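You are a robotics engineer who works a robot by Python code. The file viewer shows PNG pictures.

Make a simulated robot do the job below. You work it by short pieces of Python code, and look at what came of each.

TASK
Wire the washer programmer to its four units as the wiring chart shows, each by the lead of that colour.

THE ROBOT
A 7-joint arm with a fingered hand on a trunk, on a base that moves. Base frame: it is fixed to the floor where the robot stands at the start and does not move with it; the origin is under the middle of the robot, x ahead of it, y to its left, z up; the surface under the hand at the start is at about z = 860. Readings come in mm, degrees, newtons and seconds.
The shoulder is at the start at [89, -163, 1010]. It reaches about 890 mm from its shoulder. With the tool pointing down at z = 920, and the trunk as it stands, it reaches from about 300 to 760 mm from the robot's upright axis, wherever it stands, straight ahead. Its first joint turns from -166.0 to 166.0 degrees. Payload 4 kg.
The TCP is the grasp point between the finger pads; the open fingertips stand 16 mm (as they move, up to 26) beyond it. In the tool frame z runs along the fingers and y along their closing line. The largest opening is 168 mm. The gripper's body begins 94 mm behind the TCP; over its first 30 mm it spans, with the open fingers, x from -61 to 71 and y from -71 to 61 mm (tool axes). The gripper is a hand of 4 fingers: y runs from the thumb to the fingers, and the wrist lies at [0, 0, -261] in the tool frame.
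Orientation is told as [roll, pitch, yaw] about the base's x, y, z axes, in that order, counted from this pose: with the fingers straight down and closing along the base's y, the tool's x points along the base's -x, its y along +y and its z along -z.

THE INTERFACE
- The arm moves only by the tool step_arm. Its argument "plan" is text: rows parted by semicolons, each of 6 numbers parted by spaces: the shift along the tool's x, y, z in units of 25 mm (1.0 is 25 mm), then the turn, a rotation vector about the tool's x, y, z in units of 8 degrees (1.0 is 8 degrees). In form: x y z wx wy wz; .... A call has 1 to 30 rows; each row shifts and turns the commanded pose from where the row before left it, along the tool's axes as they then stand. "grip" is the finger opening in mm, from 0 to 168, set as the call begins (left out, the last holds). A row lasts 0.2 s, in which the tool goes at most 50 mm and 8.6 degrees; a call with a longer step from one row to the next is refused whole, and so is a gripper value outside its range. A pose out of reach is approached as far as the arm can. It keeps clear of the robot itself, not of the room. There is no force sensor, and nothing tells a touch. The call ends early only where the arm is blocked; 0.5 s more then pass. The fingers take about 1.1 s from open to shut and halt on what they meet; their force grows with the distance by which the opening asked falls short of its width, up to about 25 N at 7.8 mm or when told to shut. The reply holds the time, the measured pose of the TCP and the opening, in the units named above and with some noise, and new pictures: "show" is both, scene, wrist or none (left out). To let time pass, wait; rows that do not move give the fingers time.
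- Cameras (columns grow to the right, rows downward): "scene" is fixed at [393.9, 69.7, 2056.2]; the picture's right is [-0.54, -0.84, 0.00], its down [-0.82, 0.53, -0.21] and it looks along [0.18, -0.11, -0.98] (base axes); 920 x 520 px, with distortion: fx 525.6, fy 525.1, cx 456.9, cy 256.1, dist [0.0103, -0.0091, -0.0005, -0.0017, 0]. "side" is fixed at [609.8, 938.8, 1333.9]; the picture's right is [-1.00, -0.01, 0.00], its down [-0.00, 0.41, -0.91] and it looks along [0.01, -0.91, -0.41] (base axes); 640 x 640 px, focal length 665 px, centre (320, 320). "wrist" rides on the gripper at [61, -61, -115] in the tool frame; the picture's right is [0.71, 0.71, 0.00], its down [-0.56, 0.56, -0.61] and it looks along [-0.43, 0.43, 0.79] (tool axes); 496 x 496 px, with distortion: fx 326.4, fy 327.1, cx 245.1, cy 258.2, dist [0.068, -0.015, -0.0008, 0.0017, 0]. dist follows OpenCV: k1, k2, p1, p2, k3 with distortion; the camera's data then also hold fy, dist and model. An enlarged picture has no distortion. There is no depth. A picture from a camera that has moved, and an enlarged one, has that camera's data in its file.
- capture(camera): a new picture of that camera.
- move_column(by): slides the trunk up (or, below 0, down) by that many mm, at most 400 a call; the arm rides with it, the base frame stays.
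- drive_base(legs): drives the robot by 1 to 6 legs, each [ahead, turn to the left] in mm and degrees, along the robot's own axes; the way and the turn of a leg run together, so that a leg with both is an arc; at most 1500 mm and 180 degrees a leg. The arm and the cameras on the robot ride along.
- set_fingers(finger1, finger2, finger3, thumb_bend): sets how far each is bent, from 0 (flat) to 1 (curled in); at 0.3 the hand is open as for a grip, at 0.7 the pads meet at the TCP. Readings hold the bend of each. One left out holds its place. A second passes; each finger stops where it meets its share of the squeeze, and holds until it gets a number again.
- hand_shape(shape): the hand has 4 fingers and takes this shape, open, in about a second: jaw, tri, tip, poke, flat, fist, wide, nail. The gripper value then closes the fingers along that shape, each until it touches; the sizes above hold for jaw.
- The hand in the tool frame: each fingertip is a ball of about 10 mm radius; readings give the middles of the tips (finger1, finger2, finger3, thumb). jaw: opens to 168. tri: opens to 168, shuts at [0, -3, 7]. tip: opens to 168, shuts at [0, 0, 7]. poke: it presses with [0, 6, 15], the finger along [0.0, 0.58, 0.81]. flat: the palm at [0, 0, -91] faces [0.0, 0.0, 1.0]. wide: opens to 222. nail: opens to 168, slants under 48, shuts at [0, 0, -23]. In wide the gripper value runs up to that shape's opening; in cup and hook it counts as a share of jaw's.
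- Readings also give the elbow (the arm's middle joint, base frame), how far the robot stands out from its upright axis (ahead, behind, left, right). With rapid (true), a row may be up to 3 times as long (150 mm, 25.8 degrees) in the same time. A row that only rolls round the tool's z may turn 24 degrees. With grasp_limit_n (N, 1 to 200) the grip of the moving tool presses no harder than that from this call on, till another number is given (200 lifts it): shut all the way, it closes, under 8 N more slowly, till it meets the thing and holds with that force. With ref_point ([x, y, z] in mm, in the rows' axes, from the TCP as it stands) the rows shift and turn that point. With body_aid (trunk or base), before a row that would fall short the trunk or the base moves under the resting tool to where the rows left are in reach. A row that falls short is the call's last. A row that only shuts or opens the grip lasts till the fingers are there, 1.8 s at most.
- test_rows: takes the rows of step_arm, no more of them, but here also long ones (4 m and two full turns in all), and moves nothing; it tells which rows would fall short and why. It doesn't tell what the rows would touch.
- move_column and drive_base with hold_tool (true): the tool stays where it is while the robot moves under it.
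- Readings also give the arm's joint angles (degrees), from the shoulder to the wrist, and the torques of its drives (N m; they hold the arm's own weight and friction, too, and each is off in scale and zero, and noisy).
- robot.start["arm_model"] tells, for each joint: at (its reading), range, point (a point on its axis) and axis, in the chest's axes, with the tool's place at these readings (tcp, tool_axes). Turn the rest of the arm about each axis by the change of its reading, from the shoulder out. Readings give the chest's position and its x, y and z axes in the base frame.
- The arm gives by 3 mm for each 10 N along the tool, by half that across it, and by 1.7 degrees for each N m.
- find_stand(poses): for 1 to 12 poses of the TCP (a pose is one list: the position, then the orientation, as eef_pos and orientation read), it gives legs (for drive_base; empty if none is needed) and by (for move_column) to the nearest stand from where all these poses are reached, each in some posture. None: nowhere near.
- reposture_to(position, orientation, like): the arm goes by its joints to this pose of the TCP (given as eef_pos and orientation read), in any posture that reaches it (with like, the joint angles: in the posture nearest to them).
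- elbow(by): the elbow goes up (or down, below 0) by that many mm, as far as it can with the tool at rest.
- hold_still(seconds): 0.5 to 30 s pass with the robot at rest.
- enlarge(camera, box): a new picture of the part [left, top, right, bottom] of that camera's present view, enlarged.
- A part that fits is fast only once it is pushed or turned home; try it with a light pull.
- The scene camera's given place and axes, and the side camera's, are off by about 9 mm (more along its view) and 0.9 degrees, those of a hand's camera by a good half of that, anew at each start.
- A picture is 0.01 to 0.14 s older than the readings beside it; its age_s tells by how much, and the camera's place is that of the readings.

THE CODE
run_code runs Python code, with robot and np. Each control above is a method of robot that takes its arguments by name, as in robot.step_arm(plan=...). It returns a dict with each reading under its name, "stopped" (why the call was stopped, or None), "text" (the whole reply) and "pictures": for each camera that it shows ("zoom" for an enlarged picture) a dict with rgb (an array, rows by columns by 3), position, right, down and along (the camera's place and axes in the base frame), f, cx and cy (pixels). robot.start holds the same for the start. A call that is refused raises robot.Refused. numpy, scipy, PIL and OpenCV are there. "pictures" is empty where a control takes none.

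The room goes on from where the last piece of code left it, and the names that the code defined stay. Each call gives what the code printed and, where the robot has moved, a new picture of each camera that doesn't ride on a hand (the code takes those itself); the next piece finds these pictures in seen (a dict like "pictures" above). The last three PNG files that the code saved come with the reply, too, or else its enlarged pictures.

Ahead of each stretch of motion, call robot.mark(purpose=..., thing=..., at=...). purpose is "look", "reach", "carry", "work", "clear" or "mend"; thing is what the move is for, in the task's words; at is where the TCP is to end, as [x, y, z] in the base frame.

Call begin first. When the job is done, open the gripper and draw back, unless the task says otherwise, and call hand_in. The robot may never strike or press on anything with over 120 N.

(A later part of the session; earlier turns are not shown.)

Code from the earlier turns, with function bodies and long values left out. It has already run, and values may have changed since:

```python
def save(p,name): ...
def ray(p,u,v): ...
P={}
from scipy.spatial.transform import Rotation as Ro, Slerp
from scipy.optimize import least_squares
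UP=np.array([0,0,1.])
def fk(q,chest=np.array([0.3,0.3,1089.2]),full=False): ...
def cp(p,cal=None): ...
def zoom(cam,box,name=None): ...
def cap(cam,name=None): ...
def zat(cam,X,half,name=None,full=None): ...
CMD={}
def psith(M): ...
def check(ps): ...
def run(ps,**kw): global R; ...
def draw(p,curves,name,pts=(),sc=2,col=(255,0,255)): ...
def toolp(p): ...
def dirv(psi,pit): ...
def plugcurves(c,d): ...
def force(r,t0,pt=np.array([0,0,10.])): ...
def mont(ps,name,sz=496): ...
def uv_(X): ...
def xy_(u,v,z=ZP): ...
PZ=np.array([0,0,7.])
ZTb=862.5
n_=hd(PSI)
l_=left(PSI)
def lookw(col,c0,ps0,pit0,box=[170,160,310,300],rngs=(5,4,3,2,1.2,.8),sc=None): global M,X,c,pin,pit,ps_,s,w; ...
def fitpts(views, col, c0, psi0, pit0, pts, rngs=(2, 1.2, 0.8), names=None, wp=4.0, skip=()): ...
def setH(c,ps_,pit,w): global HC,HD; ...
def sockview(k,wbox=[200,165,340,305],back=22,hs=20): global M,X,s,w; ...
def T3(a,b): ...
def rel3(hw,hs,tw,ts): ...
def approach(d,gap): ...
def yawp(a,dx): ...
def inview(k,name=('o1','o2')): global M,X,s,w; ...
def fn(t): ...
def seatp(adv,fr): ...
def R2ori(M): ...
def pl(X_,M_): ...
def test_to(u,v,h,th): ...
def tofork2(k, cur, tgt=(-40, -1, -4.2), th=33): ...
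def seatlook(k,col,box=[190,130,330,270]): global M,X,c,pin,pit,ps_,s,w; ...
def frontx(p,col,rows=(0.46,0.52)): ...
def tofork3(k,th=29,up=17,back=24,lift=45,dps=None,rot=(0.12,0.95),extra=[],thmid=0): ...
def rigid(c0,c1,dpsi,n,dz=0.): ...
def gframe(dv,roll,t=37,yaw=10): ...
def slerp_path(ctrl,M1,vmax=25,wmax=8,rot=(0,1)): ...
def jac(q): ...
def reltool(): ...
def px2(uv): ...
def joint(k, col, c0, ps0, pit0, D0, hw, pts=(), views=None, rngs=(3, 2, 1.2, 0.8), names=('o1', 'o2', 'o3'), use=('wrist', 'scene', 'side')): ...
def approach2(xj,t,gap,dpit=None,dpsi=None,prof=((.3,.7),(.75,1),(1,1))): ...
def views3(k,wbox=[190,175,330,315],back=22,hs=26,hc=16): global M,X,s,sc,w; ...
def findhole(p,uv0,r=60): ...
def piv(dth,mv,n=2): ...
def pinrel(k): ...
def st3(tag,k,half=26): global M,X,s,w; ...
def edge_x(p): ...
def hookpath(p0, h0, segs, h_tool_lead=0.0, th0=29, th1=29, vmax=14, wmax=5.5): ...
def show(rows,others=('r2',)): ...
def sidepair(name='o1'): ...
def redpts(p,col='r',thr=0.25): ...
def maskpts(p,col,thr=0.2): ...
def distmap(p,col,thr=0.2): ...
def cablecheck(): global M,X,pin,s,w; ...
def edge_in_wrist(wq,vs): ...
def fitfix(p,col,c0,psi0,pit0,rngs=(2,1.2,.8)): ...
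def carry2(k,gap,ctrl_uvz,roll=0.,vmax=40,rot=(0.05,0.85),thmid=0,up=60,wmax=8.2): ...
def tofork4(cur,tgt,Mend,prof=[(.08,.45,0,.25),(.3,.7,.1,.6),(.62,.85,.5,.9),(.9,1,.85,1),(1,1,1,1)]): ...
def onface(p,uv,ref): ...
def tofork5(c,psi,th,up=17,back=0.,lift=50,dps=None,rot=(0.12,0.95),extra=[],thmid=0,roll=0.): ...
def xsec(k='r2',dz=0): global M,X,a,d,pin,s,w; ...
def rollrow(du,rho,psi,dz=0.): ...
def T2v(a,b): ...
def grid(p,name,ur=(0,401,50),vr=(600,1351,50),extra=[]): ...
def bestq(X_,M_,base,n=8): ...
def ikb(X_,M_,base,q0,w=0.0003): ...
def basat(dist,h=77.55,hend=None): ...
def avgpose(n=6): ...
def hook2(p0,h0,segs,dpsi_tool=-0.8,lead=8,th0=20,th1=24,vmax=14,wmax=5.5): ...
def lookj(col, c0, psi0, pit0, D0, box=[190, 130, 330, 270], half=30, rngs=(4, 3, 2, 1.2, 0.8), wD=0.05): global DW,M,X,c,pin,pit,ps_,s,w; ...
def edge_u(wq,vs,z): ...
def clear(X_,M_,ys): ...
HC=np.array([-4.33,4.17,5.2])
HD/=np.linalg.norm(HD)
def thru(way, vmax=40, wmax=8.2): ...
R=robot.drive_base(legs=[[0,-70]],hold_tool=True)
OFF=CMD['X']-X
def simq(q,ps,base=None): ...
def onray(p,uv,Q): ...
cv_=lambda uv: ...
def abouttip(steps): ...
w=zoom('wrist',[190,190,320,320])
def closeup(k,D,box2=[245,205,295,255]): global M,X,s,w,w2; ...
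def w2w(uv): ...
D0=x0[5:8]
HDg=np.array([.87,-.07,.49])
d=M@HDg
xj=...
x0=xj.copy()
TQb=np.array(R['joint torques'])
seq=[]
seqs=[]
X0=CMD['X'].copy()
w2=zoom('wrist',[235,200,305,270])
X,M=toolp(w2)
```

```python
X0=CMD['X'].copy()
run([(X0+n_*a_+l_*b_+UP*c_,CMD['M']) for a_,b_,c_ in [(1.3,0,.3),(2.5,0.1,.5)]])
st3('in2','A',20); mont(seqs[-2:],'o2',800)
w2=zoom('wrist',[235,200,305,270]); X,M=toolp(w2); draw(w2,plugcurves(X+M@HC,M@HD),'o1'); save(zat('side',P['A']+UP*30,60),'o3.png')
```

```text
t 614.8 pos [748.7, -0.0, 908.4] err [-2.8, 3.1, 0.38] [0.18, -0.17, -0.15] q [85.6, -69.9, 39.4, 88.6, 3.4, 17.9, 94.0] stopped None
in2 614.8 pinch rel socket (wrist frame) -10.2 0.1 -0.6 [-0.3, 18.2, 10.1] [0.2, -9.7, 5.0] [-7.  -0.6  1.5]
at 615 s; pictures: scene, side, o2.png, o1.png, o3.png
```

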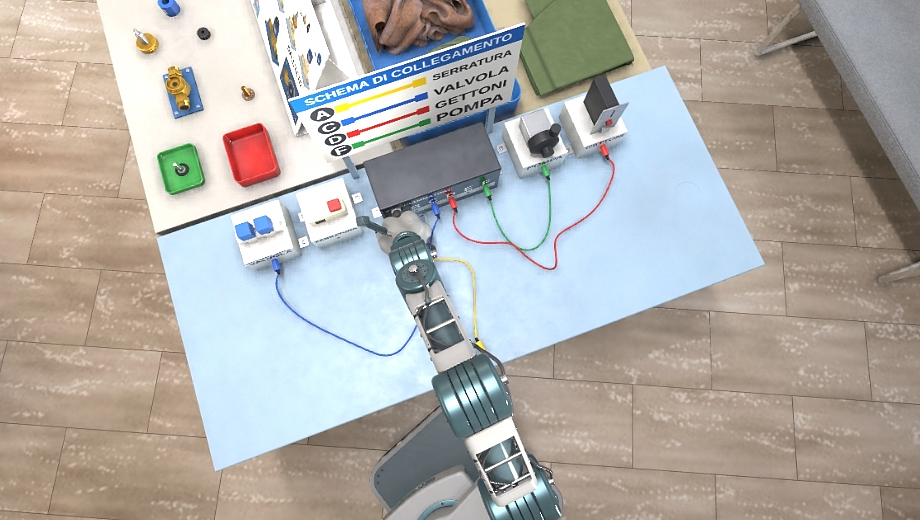

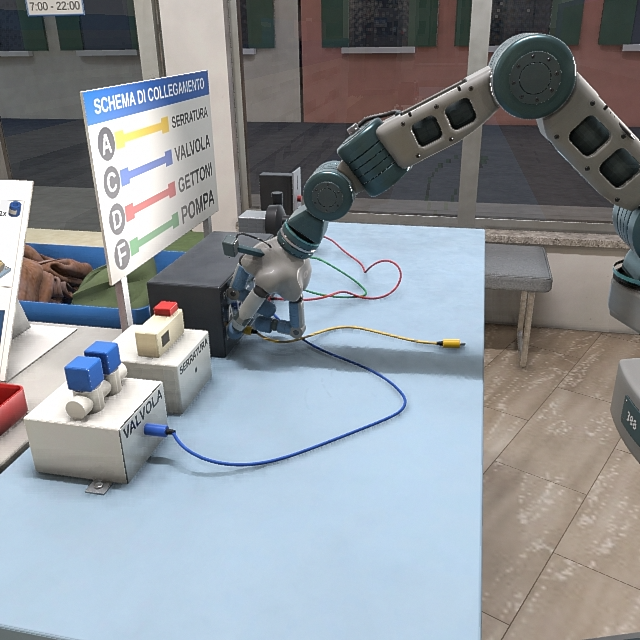

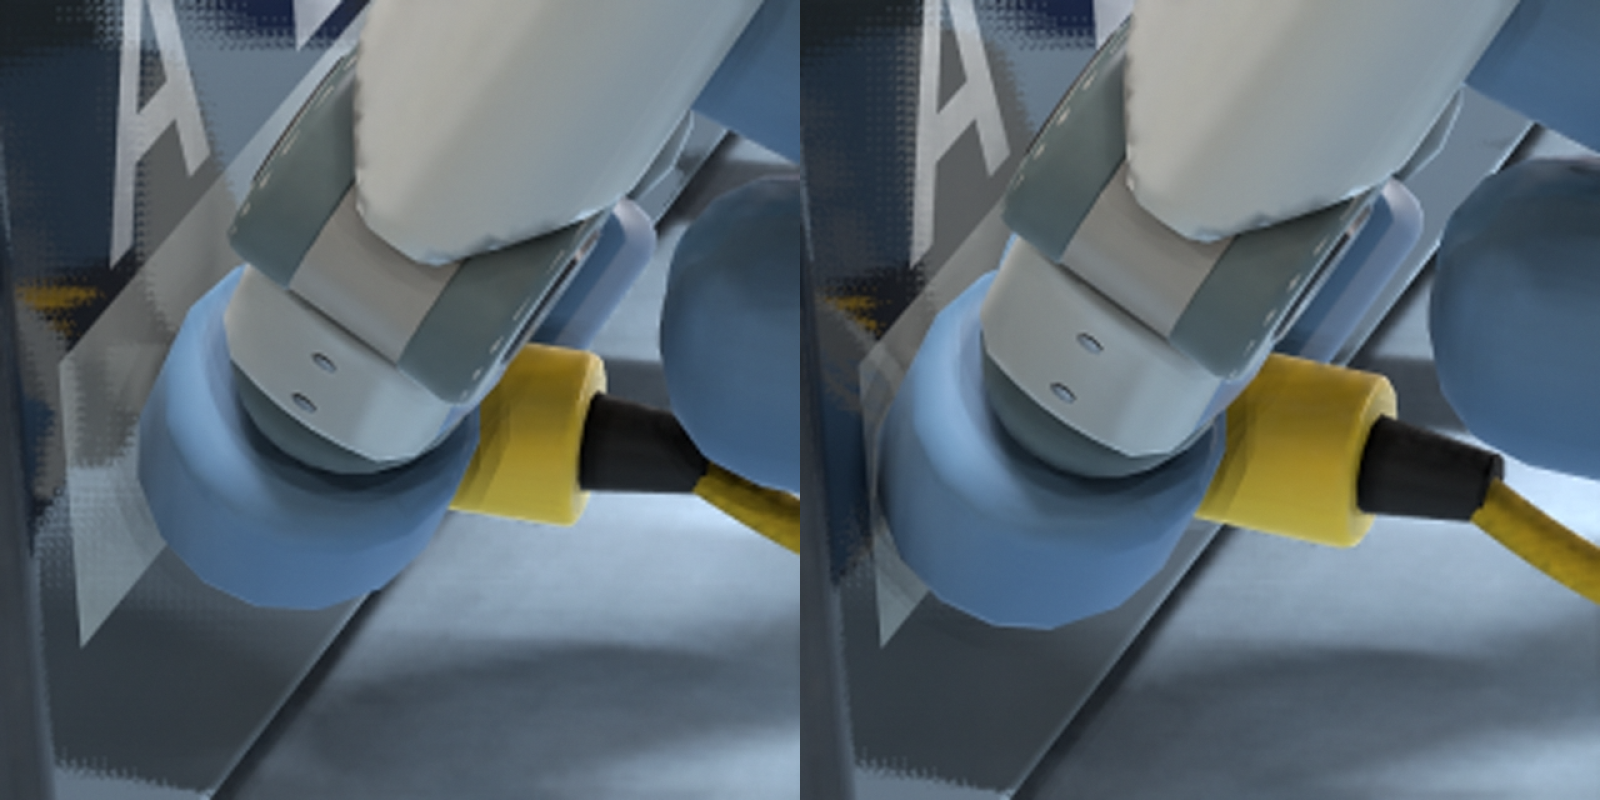

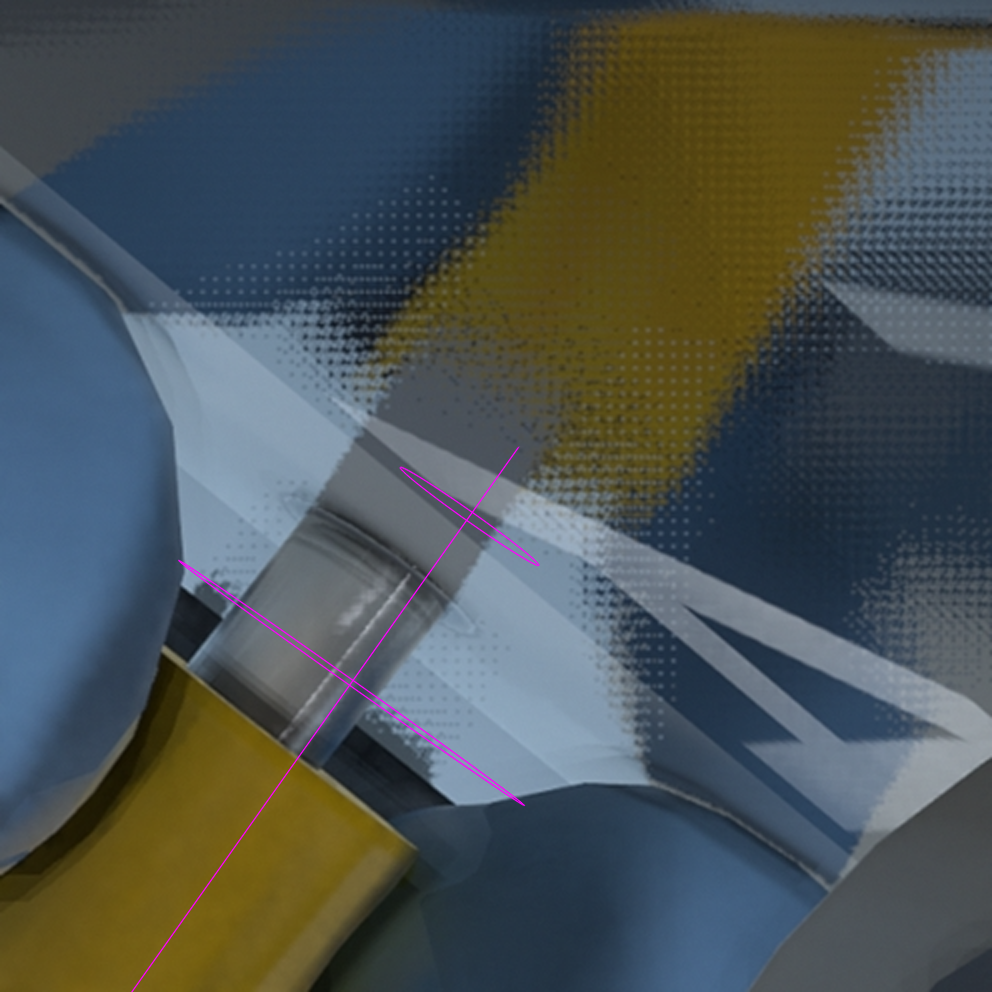

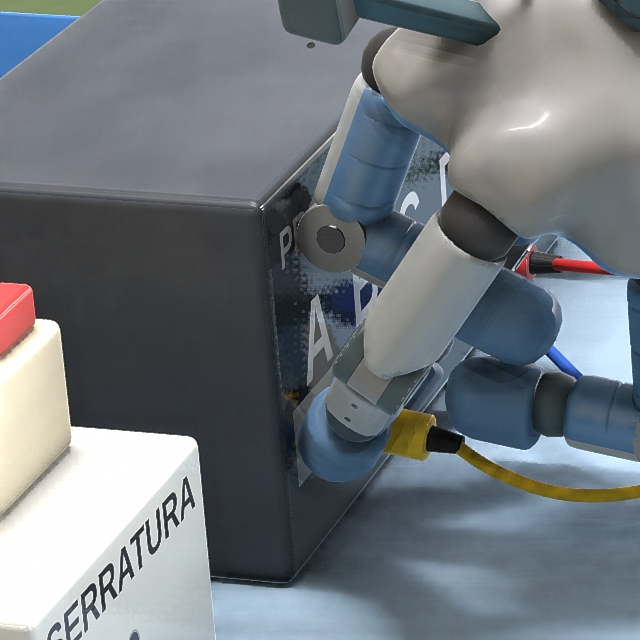

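```python
w=zoom('wrist',[190,190,320,320]); X,M=toolp(w); s=zat('side',P['A']-n_*18,20)
hw=w2w((378,566)); dv=dirv(-13,5); cg=P['A']+n_*3-dv*22
o,d=ray(cp(w),*px2(hw)); Q=o+d*((P['A']+x0[5:8]-o)@d); D0=Q-P['A']; print(D0)
xj,t=joint('A','y',cg,-13,5,D0,hw,pts=[('wrist',12.8,w2w((252,722))),('side',-12.8,((1376-800)*1.6,462*1.6))],use=('wrist','side'),names=('o1','o2'),rngs=(3,2,1.2,.8))
print(M.T@(xj[:3]+xj[5:8]-X),M.T@dirv(xj[3],xj[4]),psith(M)); pinrel('A'); print(R['bend'],R['finger_gap'])
```

```text
[ 0.61 -1.13 -0.37]
[('wrist', 86), ('side', 37)] res 0.07 psi -12.3 pit 7.5 tip-hole 2.75 -0.21 -0.24 D [ 0.7 -1.6 -1.4]
[-8.6   1.91  5.83] [ 0.89 -0.02  0.45] (np.float64(-13.227820634587287), np.float64(34.48225520765886))
pinch rel socket -11.3 1.5 0.8  rel rear centre 20.5 1.8 5.6
[1.0, 0.65, 0.71, 0.68] 48.4
at 615 s; pictures: o1.png, o2.png
```

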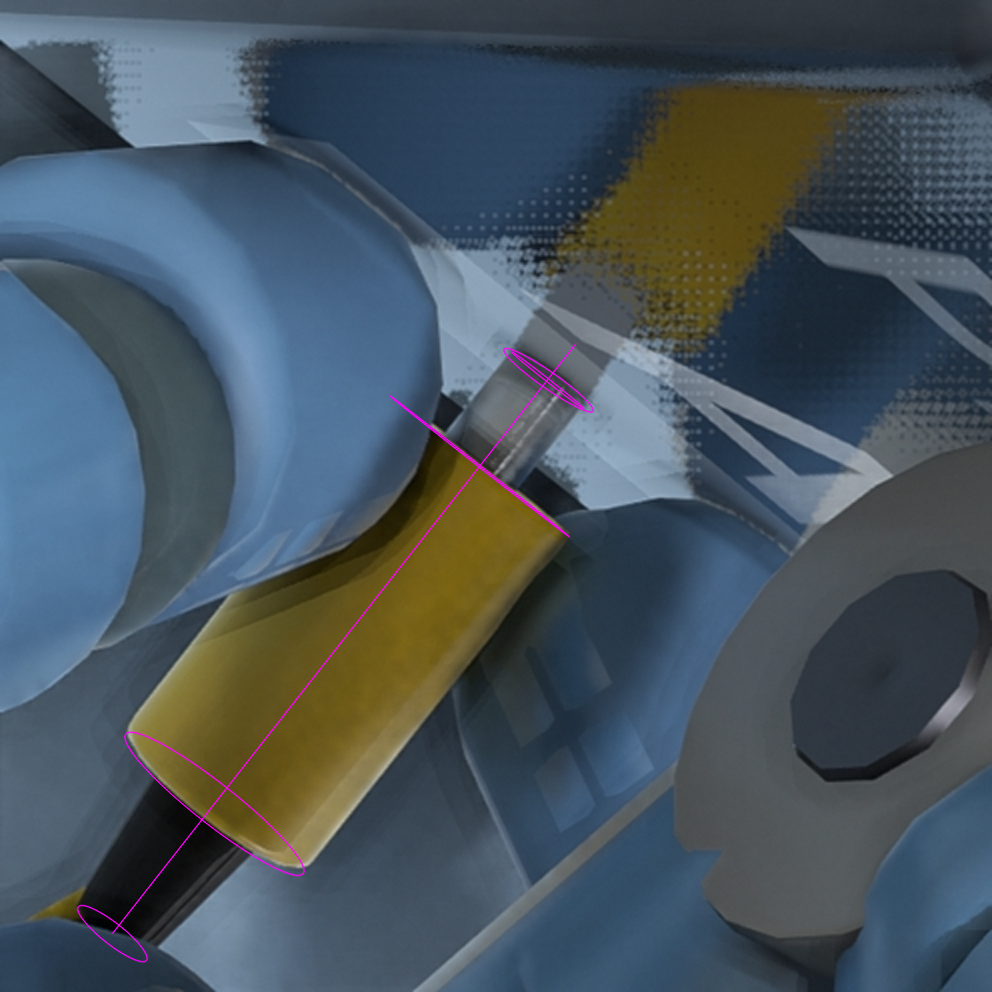

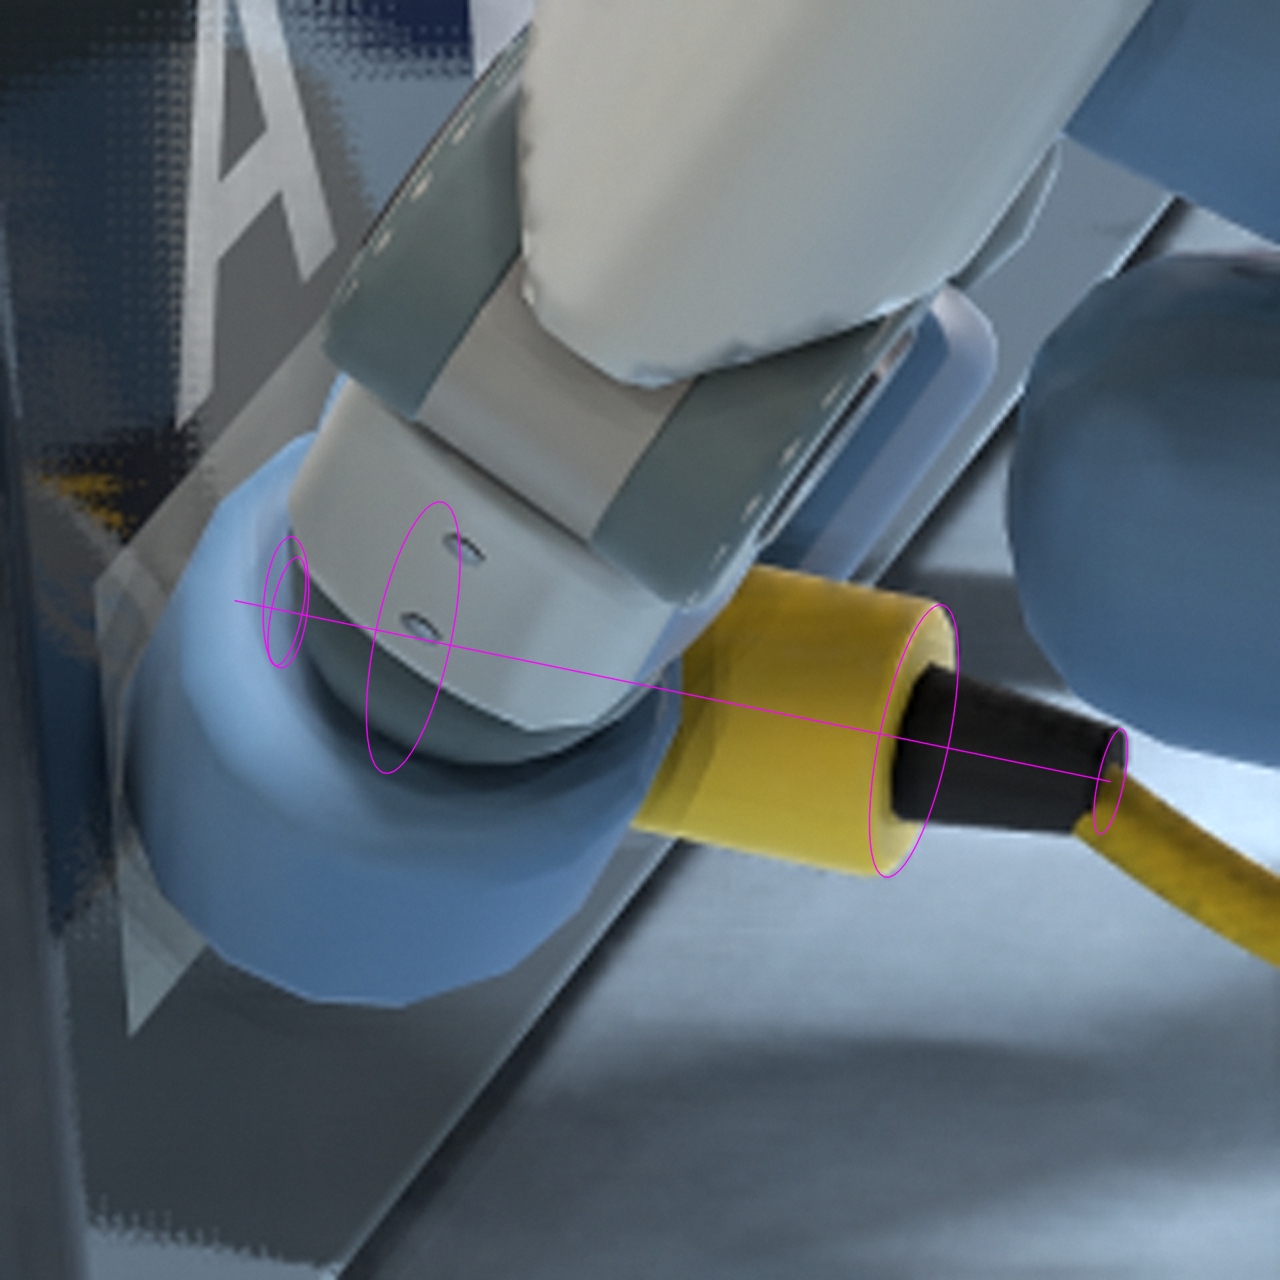

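```python
x0=xj.copy()
run([(CMD['X']-n_*1.0,CMD['M']),(CMD['X']-n_*2.0,CMD['M'])]); st3('eased','A',20)
mont(seqs[-2:],'o2',800); mont(seq[-2:],'o1',800)
```

```text
t 615.6 pos [748.6, -0.3, 908.5] err [-0.95, 2.37, 0.48] [0.12, -0.46, -0.15] q [85.8, -70.1, 39.3, 88.9, 3.5, 17.3, 94.0] stopped None
eased 615.6 pinch rel socket (wrist frame) -10.0 1.5 -0.9 [-0.1, 15.9, 8.4] [0.4, -12.4, 9.3] [-2.  -0.6 -0.3]
at 616 s; pictures: scene, side, o2.png, o1.png
```

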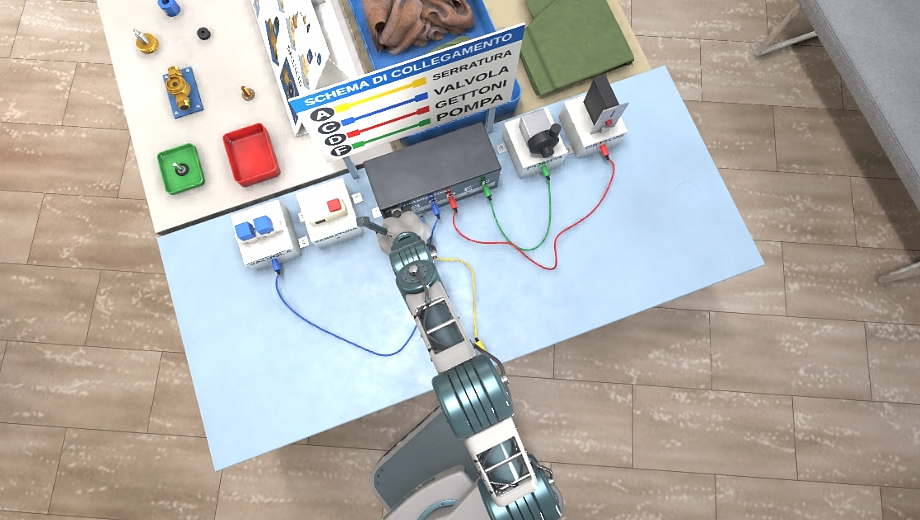

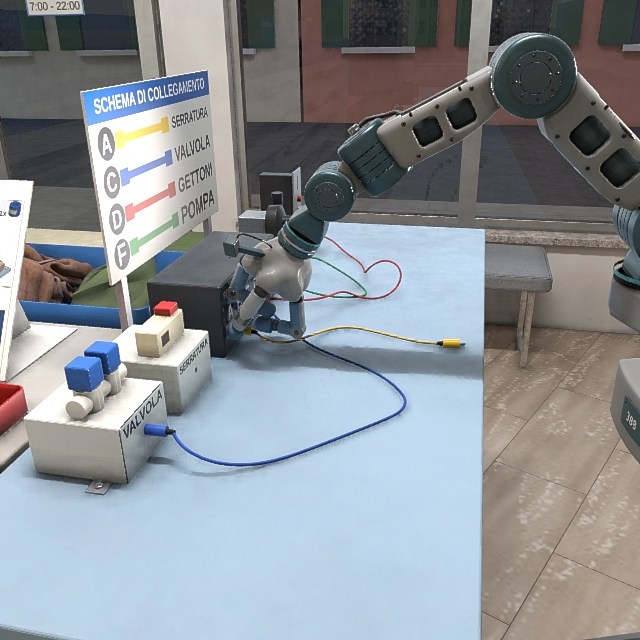

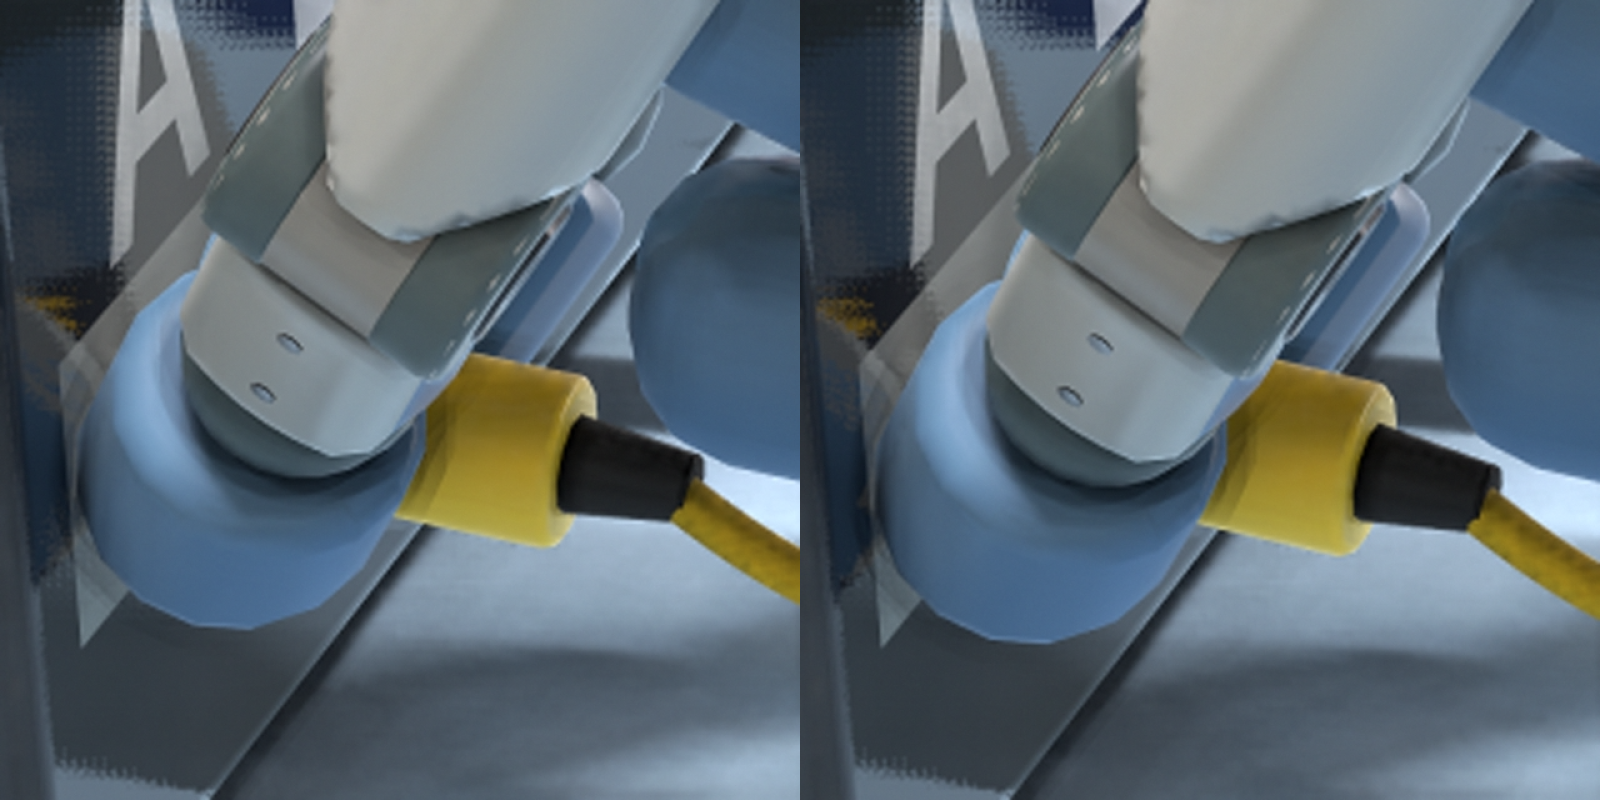

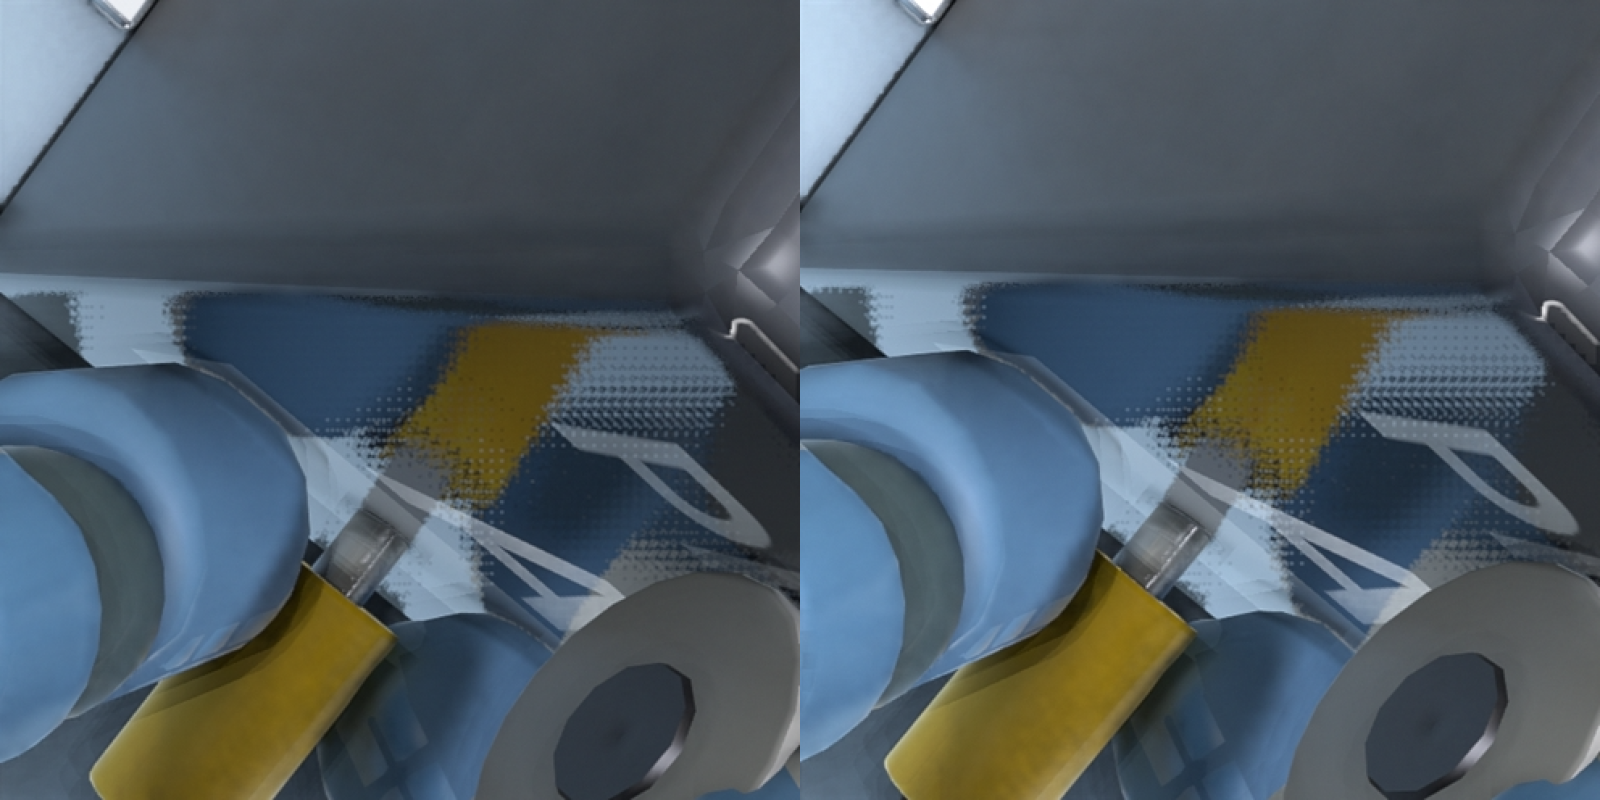

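```python
TQ1=np.array(R['joint torques'])
run([(CMD['X']-UP*.7+n_*.1,CMD['M']),(CMD['X']-UP*1.4+n_*.2,CMD['M'])]); st3('lowered','A',20); print(force(R,TQ1))
mont(seqs[-2:],'o2',800); mont(seq[-2:],'o1',800)
```

```text
t 616.1 pos [748.4, -0.4, 908.4] err [-1.35, 2.31, 1.78] [0.07, -0.66, -0.05] q [85.9, -70.2, 39.3, 89.0, 3.4, 17.2, 94.0] stopped None
lowered 616.1 pinch rel socket (wrist frame) -11.5 0.6 -0.0 [-0.1, 15.9, 8.4] [0.4, -12.4, 9.3] [-1.5 -0.5  0.9]
[0.4 0.1 1.2]
at 616 s; pictures: scene, side, o2.png, o1.png
```

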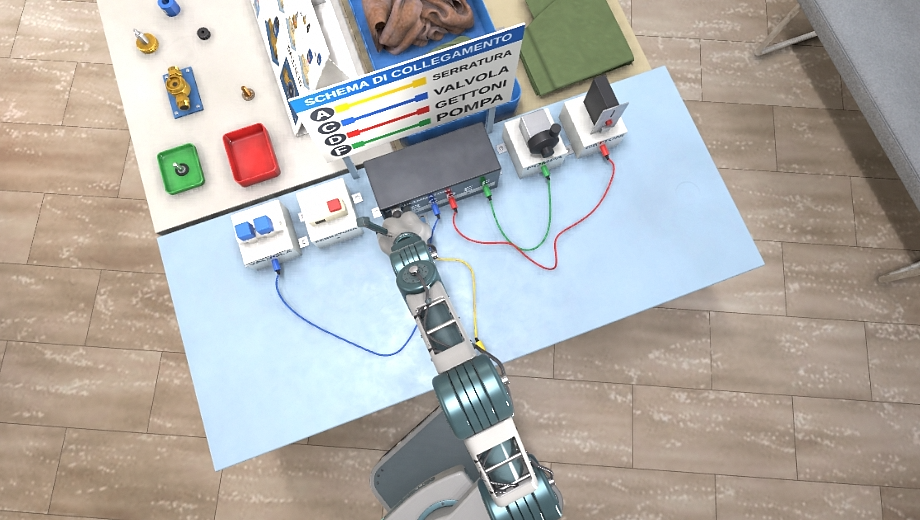

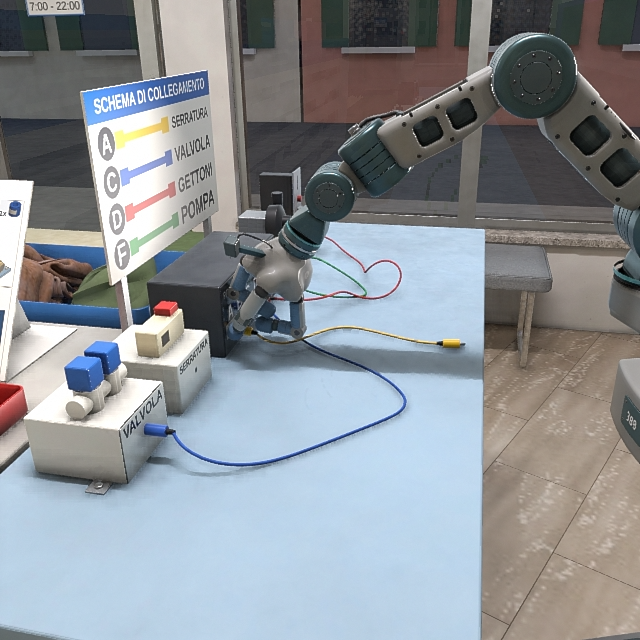

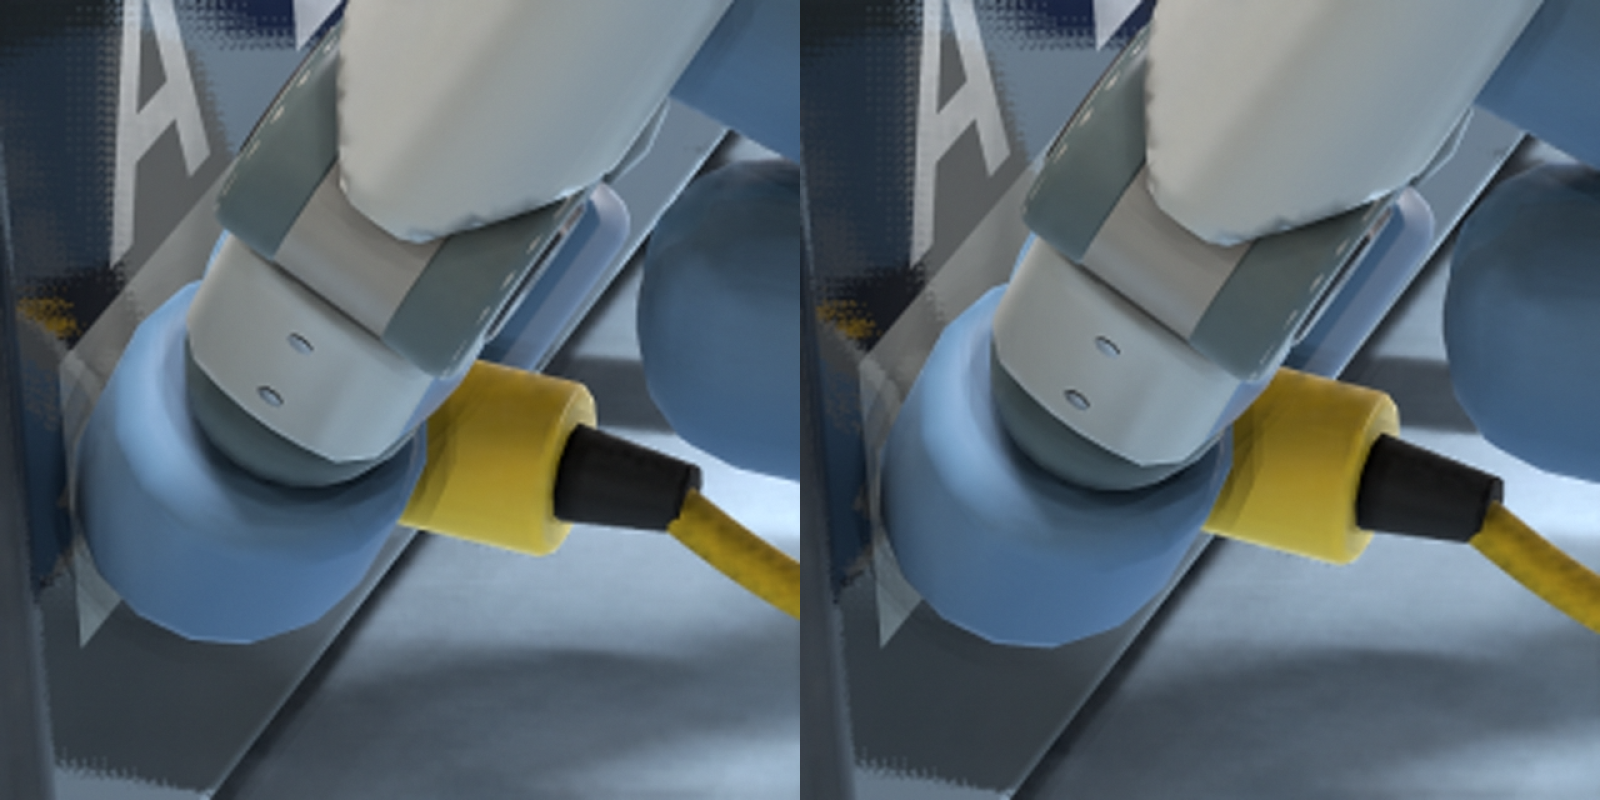

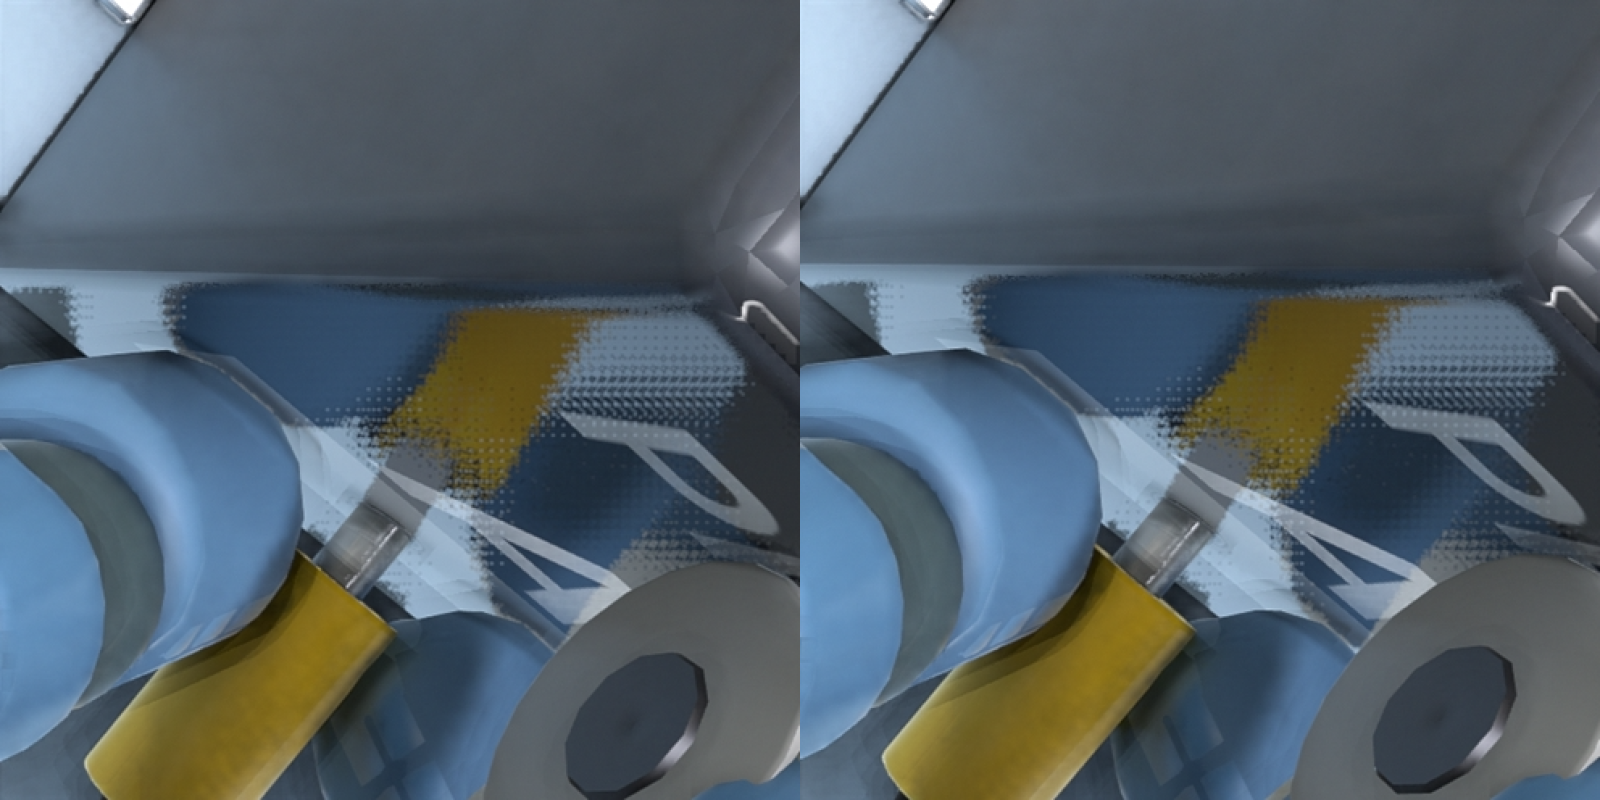

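```python
w=zoom('wrist',[190,190,320,320]); X,M=toolp(w); s=zat('side',P['A']-n_*18,20)
xj,t=joint('A','y',P['A']+n_*2.3-dirv(-13,10)*22,-13,10,x0[5:8],None,pts=[('side',-12.8,((1374-800)*1.6,478*1.6))],use=('wrist','side'),names=None,rngs=(3,2,1.2,.8))
setH(xj[:3]+xj[5:8],xj[3],xj[4],w); r_=PZ-HC; print('ahead %.1f above %.1f'%(r_@HD,np.linalg.norm((r_-(r_@HD)*HD)[[0,2]])))
OFF=np.array([0.5,-1.5,0.5]); print(CMD['X']-X)
pu,pv=uv_(CMD['X']+CMD['M']@PZ-OFF); print(pu,pv)
way=[(pu-22,pv,45,-12,33,0),(290,775,80,20,27,0),(190,795,90,77,22,0),(80,795,66,130,20,0),(2,790,32,163,20,0),(-17,790,16,167.5,20,0)]
ps=thru(way,vmax=32); print(len(ps),check(ps).split('\n')[0]); print(simq(R['joint angles'],ps)[::3].round())
```

```text
[('wrist', 86), ('side', 35)] res 0.09 psi -14.3 pit 8.4 tip-hole 1.22 2.44 0.76 D [ 1.2 -3.4 -1.1]
HC [-7.91  0.65  5.89] HD [0.9  0.02 0.44] yaw rel -1.1 tilt rel 26.2
ahead 7.6 above 2.5
[ 1.71 -0.86 -2.34]
375.2003681281117 758.2558179548668
25 every row is in reach
[[  88.  -71.   37.   91.    3.   18.   93.    0.]
 [  93.  -70.   31.   93.  -12.   29.   76.    0.]
 [  95.  -67.   31.   90.  -26.   39.   59.    0.]
 [  95.  -64.   32.   87.  -37.   50.   44.    0.]
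 [  95.  -64.   34.   84.  -45.   59.   28.    0.]
 [  99.  -70.   35.   84.  -47.   66.   10.    0.]
 [ 109.  -84.   36.   83.  -42.   72.  -13.    0.]
 [ 123. -104.   38.   83.  -28.   76.  -44.    0.]
 [ 130. -117.   35.   96.   -8.   69.  -75.    0.]]
at 616 s; pictures: scene, side, 1988_zoom.png, 1989_zoom.png
```

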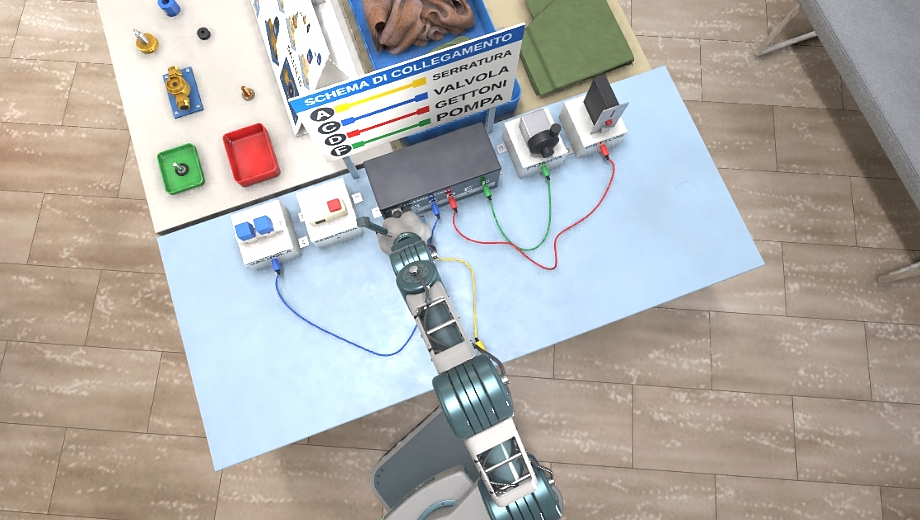

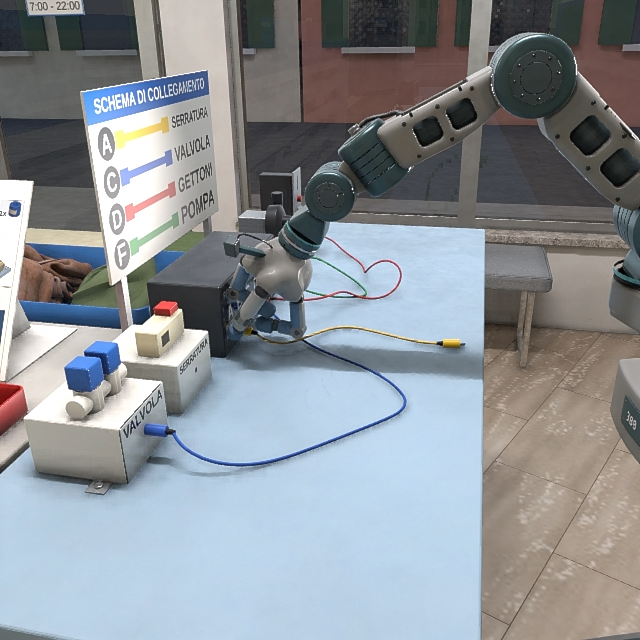

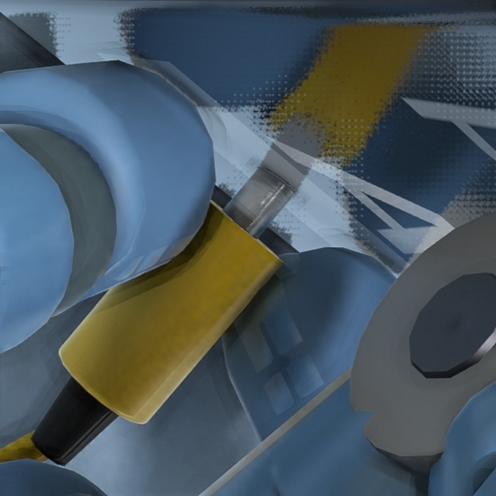

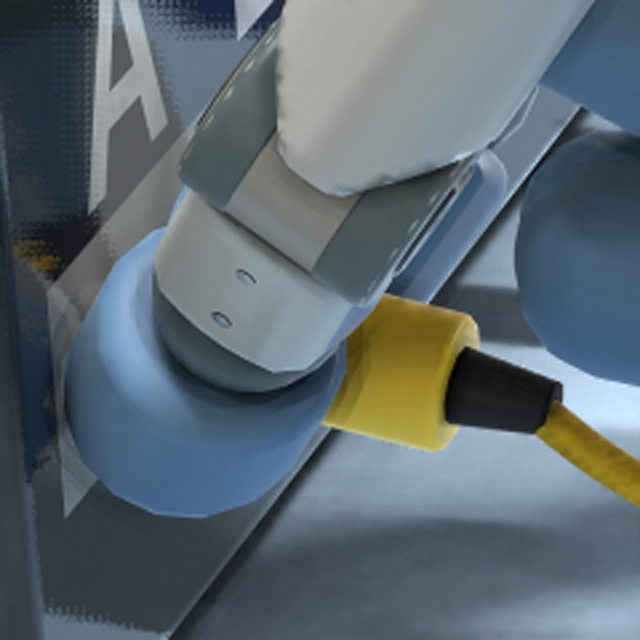

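```python
def nullq(q,q1):
    q=np.array(q,float); X_,M_=fk(q,np.array([0.3,0.3,1089.2]))
    def f(z): x,r=fk(np.r_[q1,z],np.array([0.3,0.3,1089.2])); return np.r_[x-X_,300*Ro.from_matrix(r@M_.T).as_rotvec()]
    return np.r_[q1,least_squares(f,q[1:]+np.r_[q[0]-q1,0,0,0,0,0]).x]
q=np.array(R['joint angles'])
print(R['elbow'])
for q1 in (75,65,55,45,35):
    q=nullq(q,q1); el=fk(q,np.array([0.3,0.3,1089.2]),full=True)[2][3]; o=simq(q,ps); print(q.round(),'elbow z %.0f'%el[2],'end',o[-1].round(),'max q1',o[:,0].max().round())
```

```text
[357.4, 68.2, 1267.9]
[ 75. -57.  34.  98.   2.  13.  93.] elbow z 1286 end [ 111. -101.   26.  111.   -8.   63.  -72.    0.] max q1 111.0
[ 65. -44.  30. 105.   0.  10.  91.] elbow z 1298 end [100. -90.  21. 120.  -8.  59. -73.   0.] max q1 100.0
[ 55. -30.  27. 110.  -2.   8.  88.] elbow z 1306 end [ 90. -80.  16. 127.  -7.  57. -74.   0.] max q1 90.0
[ 45. -16.  25. 113.  -5.   7.  84.] elbow z 1311 end [ 81. -70.  12. 133.  -6.  55. -76.   0.] max q1 81.0
[ 35.  -0.  25. 114.  -7.   7.  80.] elbow z 1313 end [ 71. -58.   7. 139.  -5.  53. -79.   0.] max q1 71.0
at 616 s; pictures: none, as the robot has not moved
```

```python
robot.mark(purpose='mend',thing='regrip the yellow plug farther back at the table edge',at=xy_(-14,790,ZTb+15).round().tolist())
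X0=CMD['X'].copy(); run([(X0-n_*3+UP*.3,CMD['M']),(X0-n_*12+UP*2,CMD['M']),(X0-n_*24+UP*6,CMD['M'])])
R=robot.elbow(by=25); print(R['joint angles'],R['elbow'],R['eef_pos'],R['fingertips'][1::2])
w=zoom('wrist',[190,190,320,320]); X,M=toolp(w); print(CMD['X']-X); draw(w,plugcurves(X+M@HC,M@HD),'o1')
way=[(290,775,80,20,27,0),(190,795,90,77,22,0),(80,795,66,130,20,0),(2,790,34,163,20,0),(-17,790,17,167.5,20,0)]
ps=thru(way,vmax=32); t=check(ps); print(len(ps),t.split('\n')[0]); o=simq(R['joint angles'],ps); print(o[-1].round(),o[:,0].max())
if t.startswith('every') and o[:,0].max()<113:
    run(ps); print(R['fingertips'][1::2])
    w=zoom('wrist',[190,190,320,320]); X,M=toolp(w); print(CMD['X']-X); draw(w,plugcurves(X+M@HC,M@HD),'o1')
    s=zat('side',X+M@HC,30); draw(s,plugcurves(X+M@HC,M@HD),'o2'); save(cap('wrist'),'o3.png')
```

```text
t 617.3 pos [725.9, 4.7, 910.8] err [-0.41, 2.25, -1.82] [0.18, -0.17, -0.05] q [88.4, -73.3, 35.8, 94.1, 3.7, 15.8, 94.5] stopped None
[72.1, -53.9, 28.2, 106.6, 2.1, 10.9, 92.3] [358.2, 79.1, 1302.6] [725.5, 4.0, 911.4] [[-0.1, 15.9, 8.4], [-0.5, -12.9, 5.7]]
[-0.46 -1.14  0.24]
24 every row is in reach
[106. -96.  23. 115.  -8.  61. -72.   0.] 105.78451338051892
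t 624.0 pos [378.3, 114.1, 886.0] err [-1.48, 2.67, -0.58] [0.05, -0.22, 0.07] q [104.9, -95.3, 22.2, 115.3, -8.5, 61.8, -71.6] stopped None
[[0.1, 17.3, 8.8], [-0.4, -10.0, 5.7]]
[ 0.36 -1.6  -0.18]
at 624 s; pictures: scene, side, o1.png, o2.png, o3.png
```

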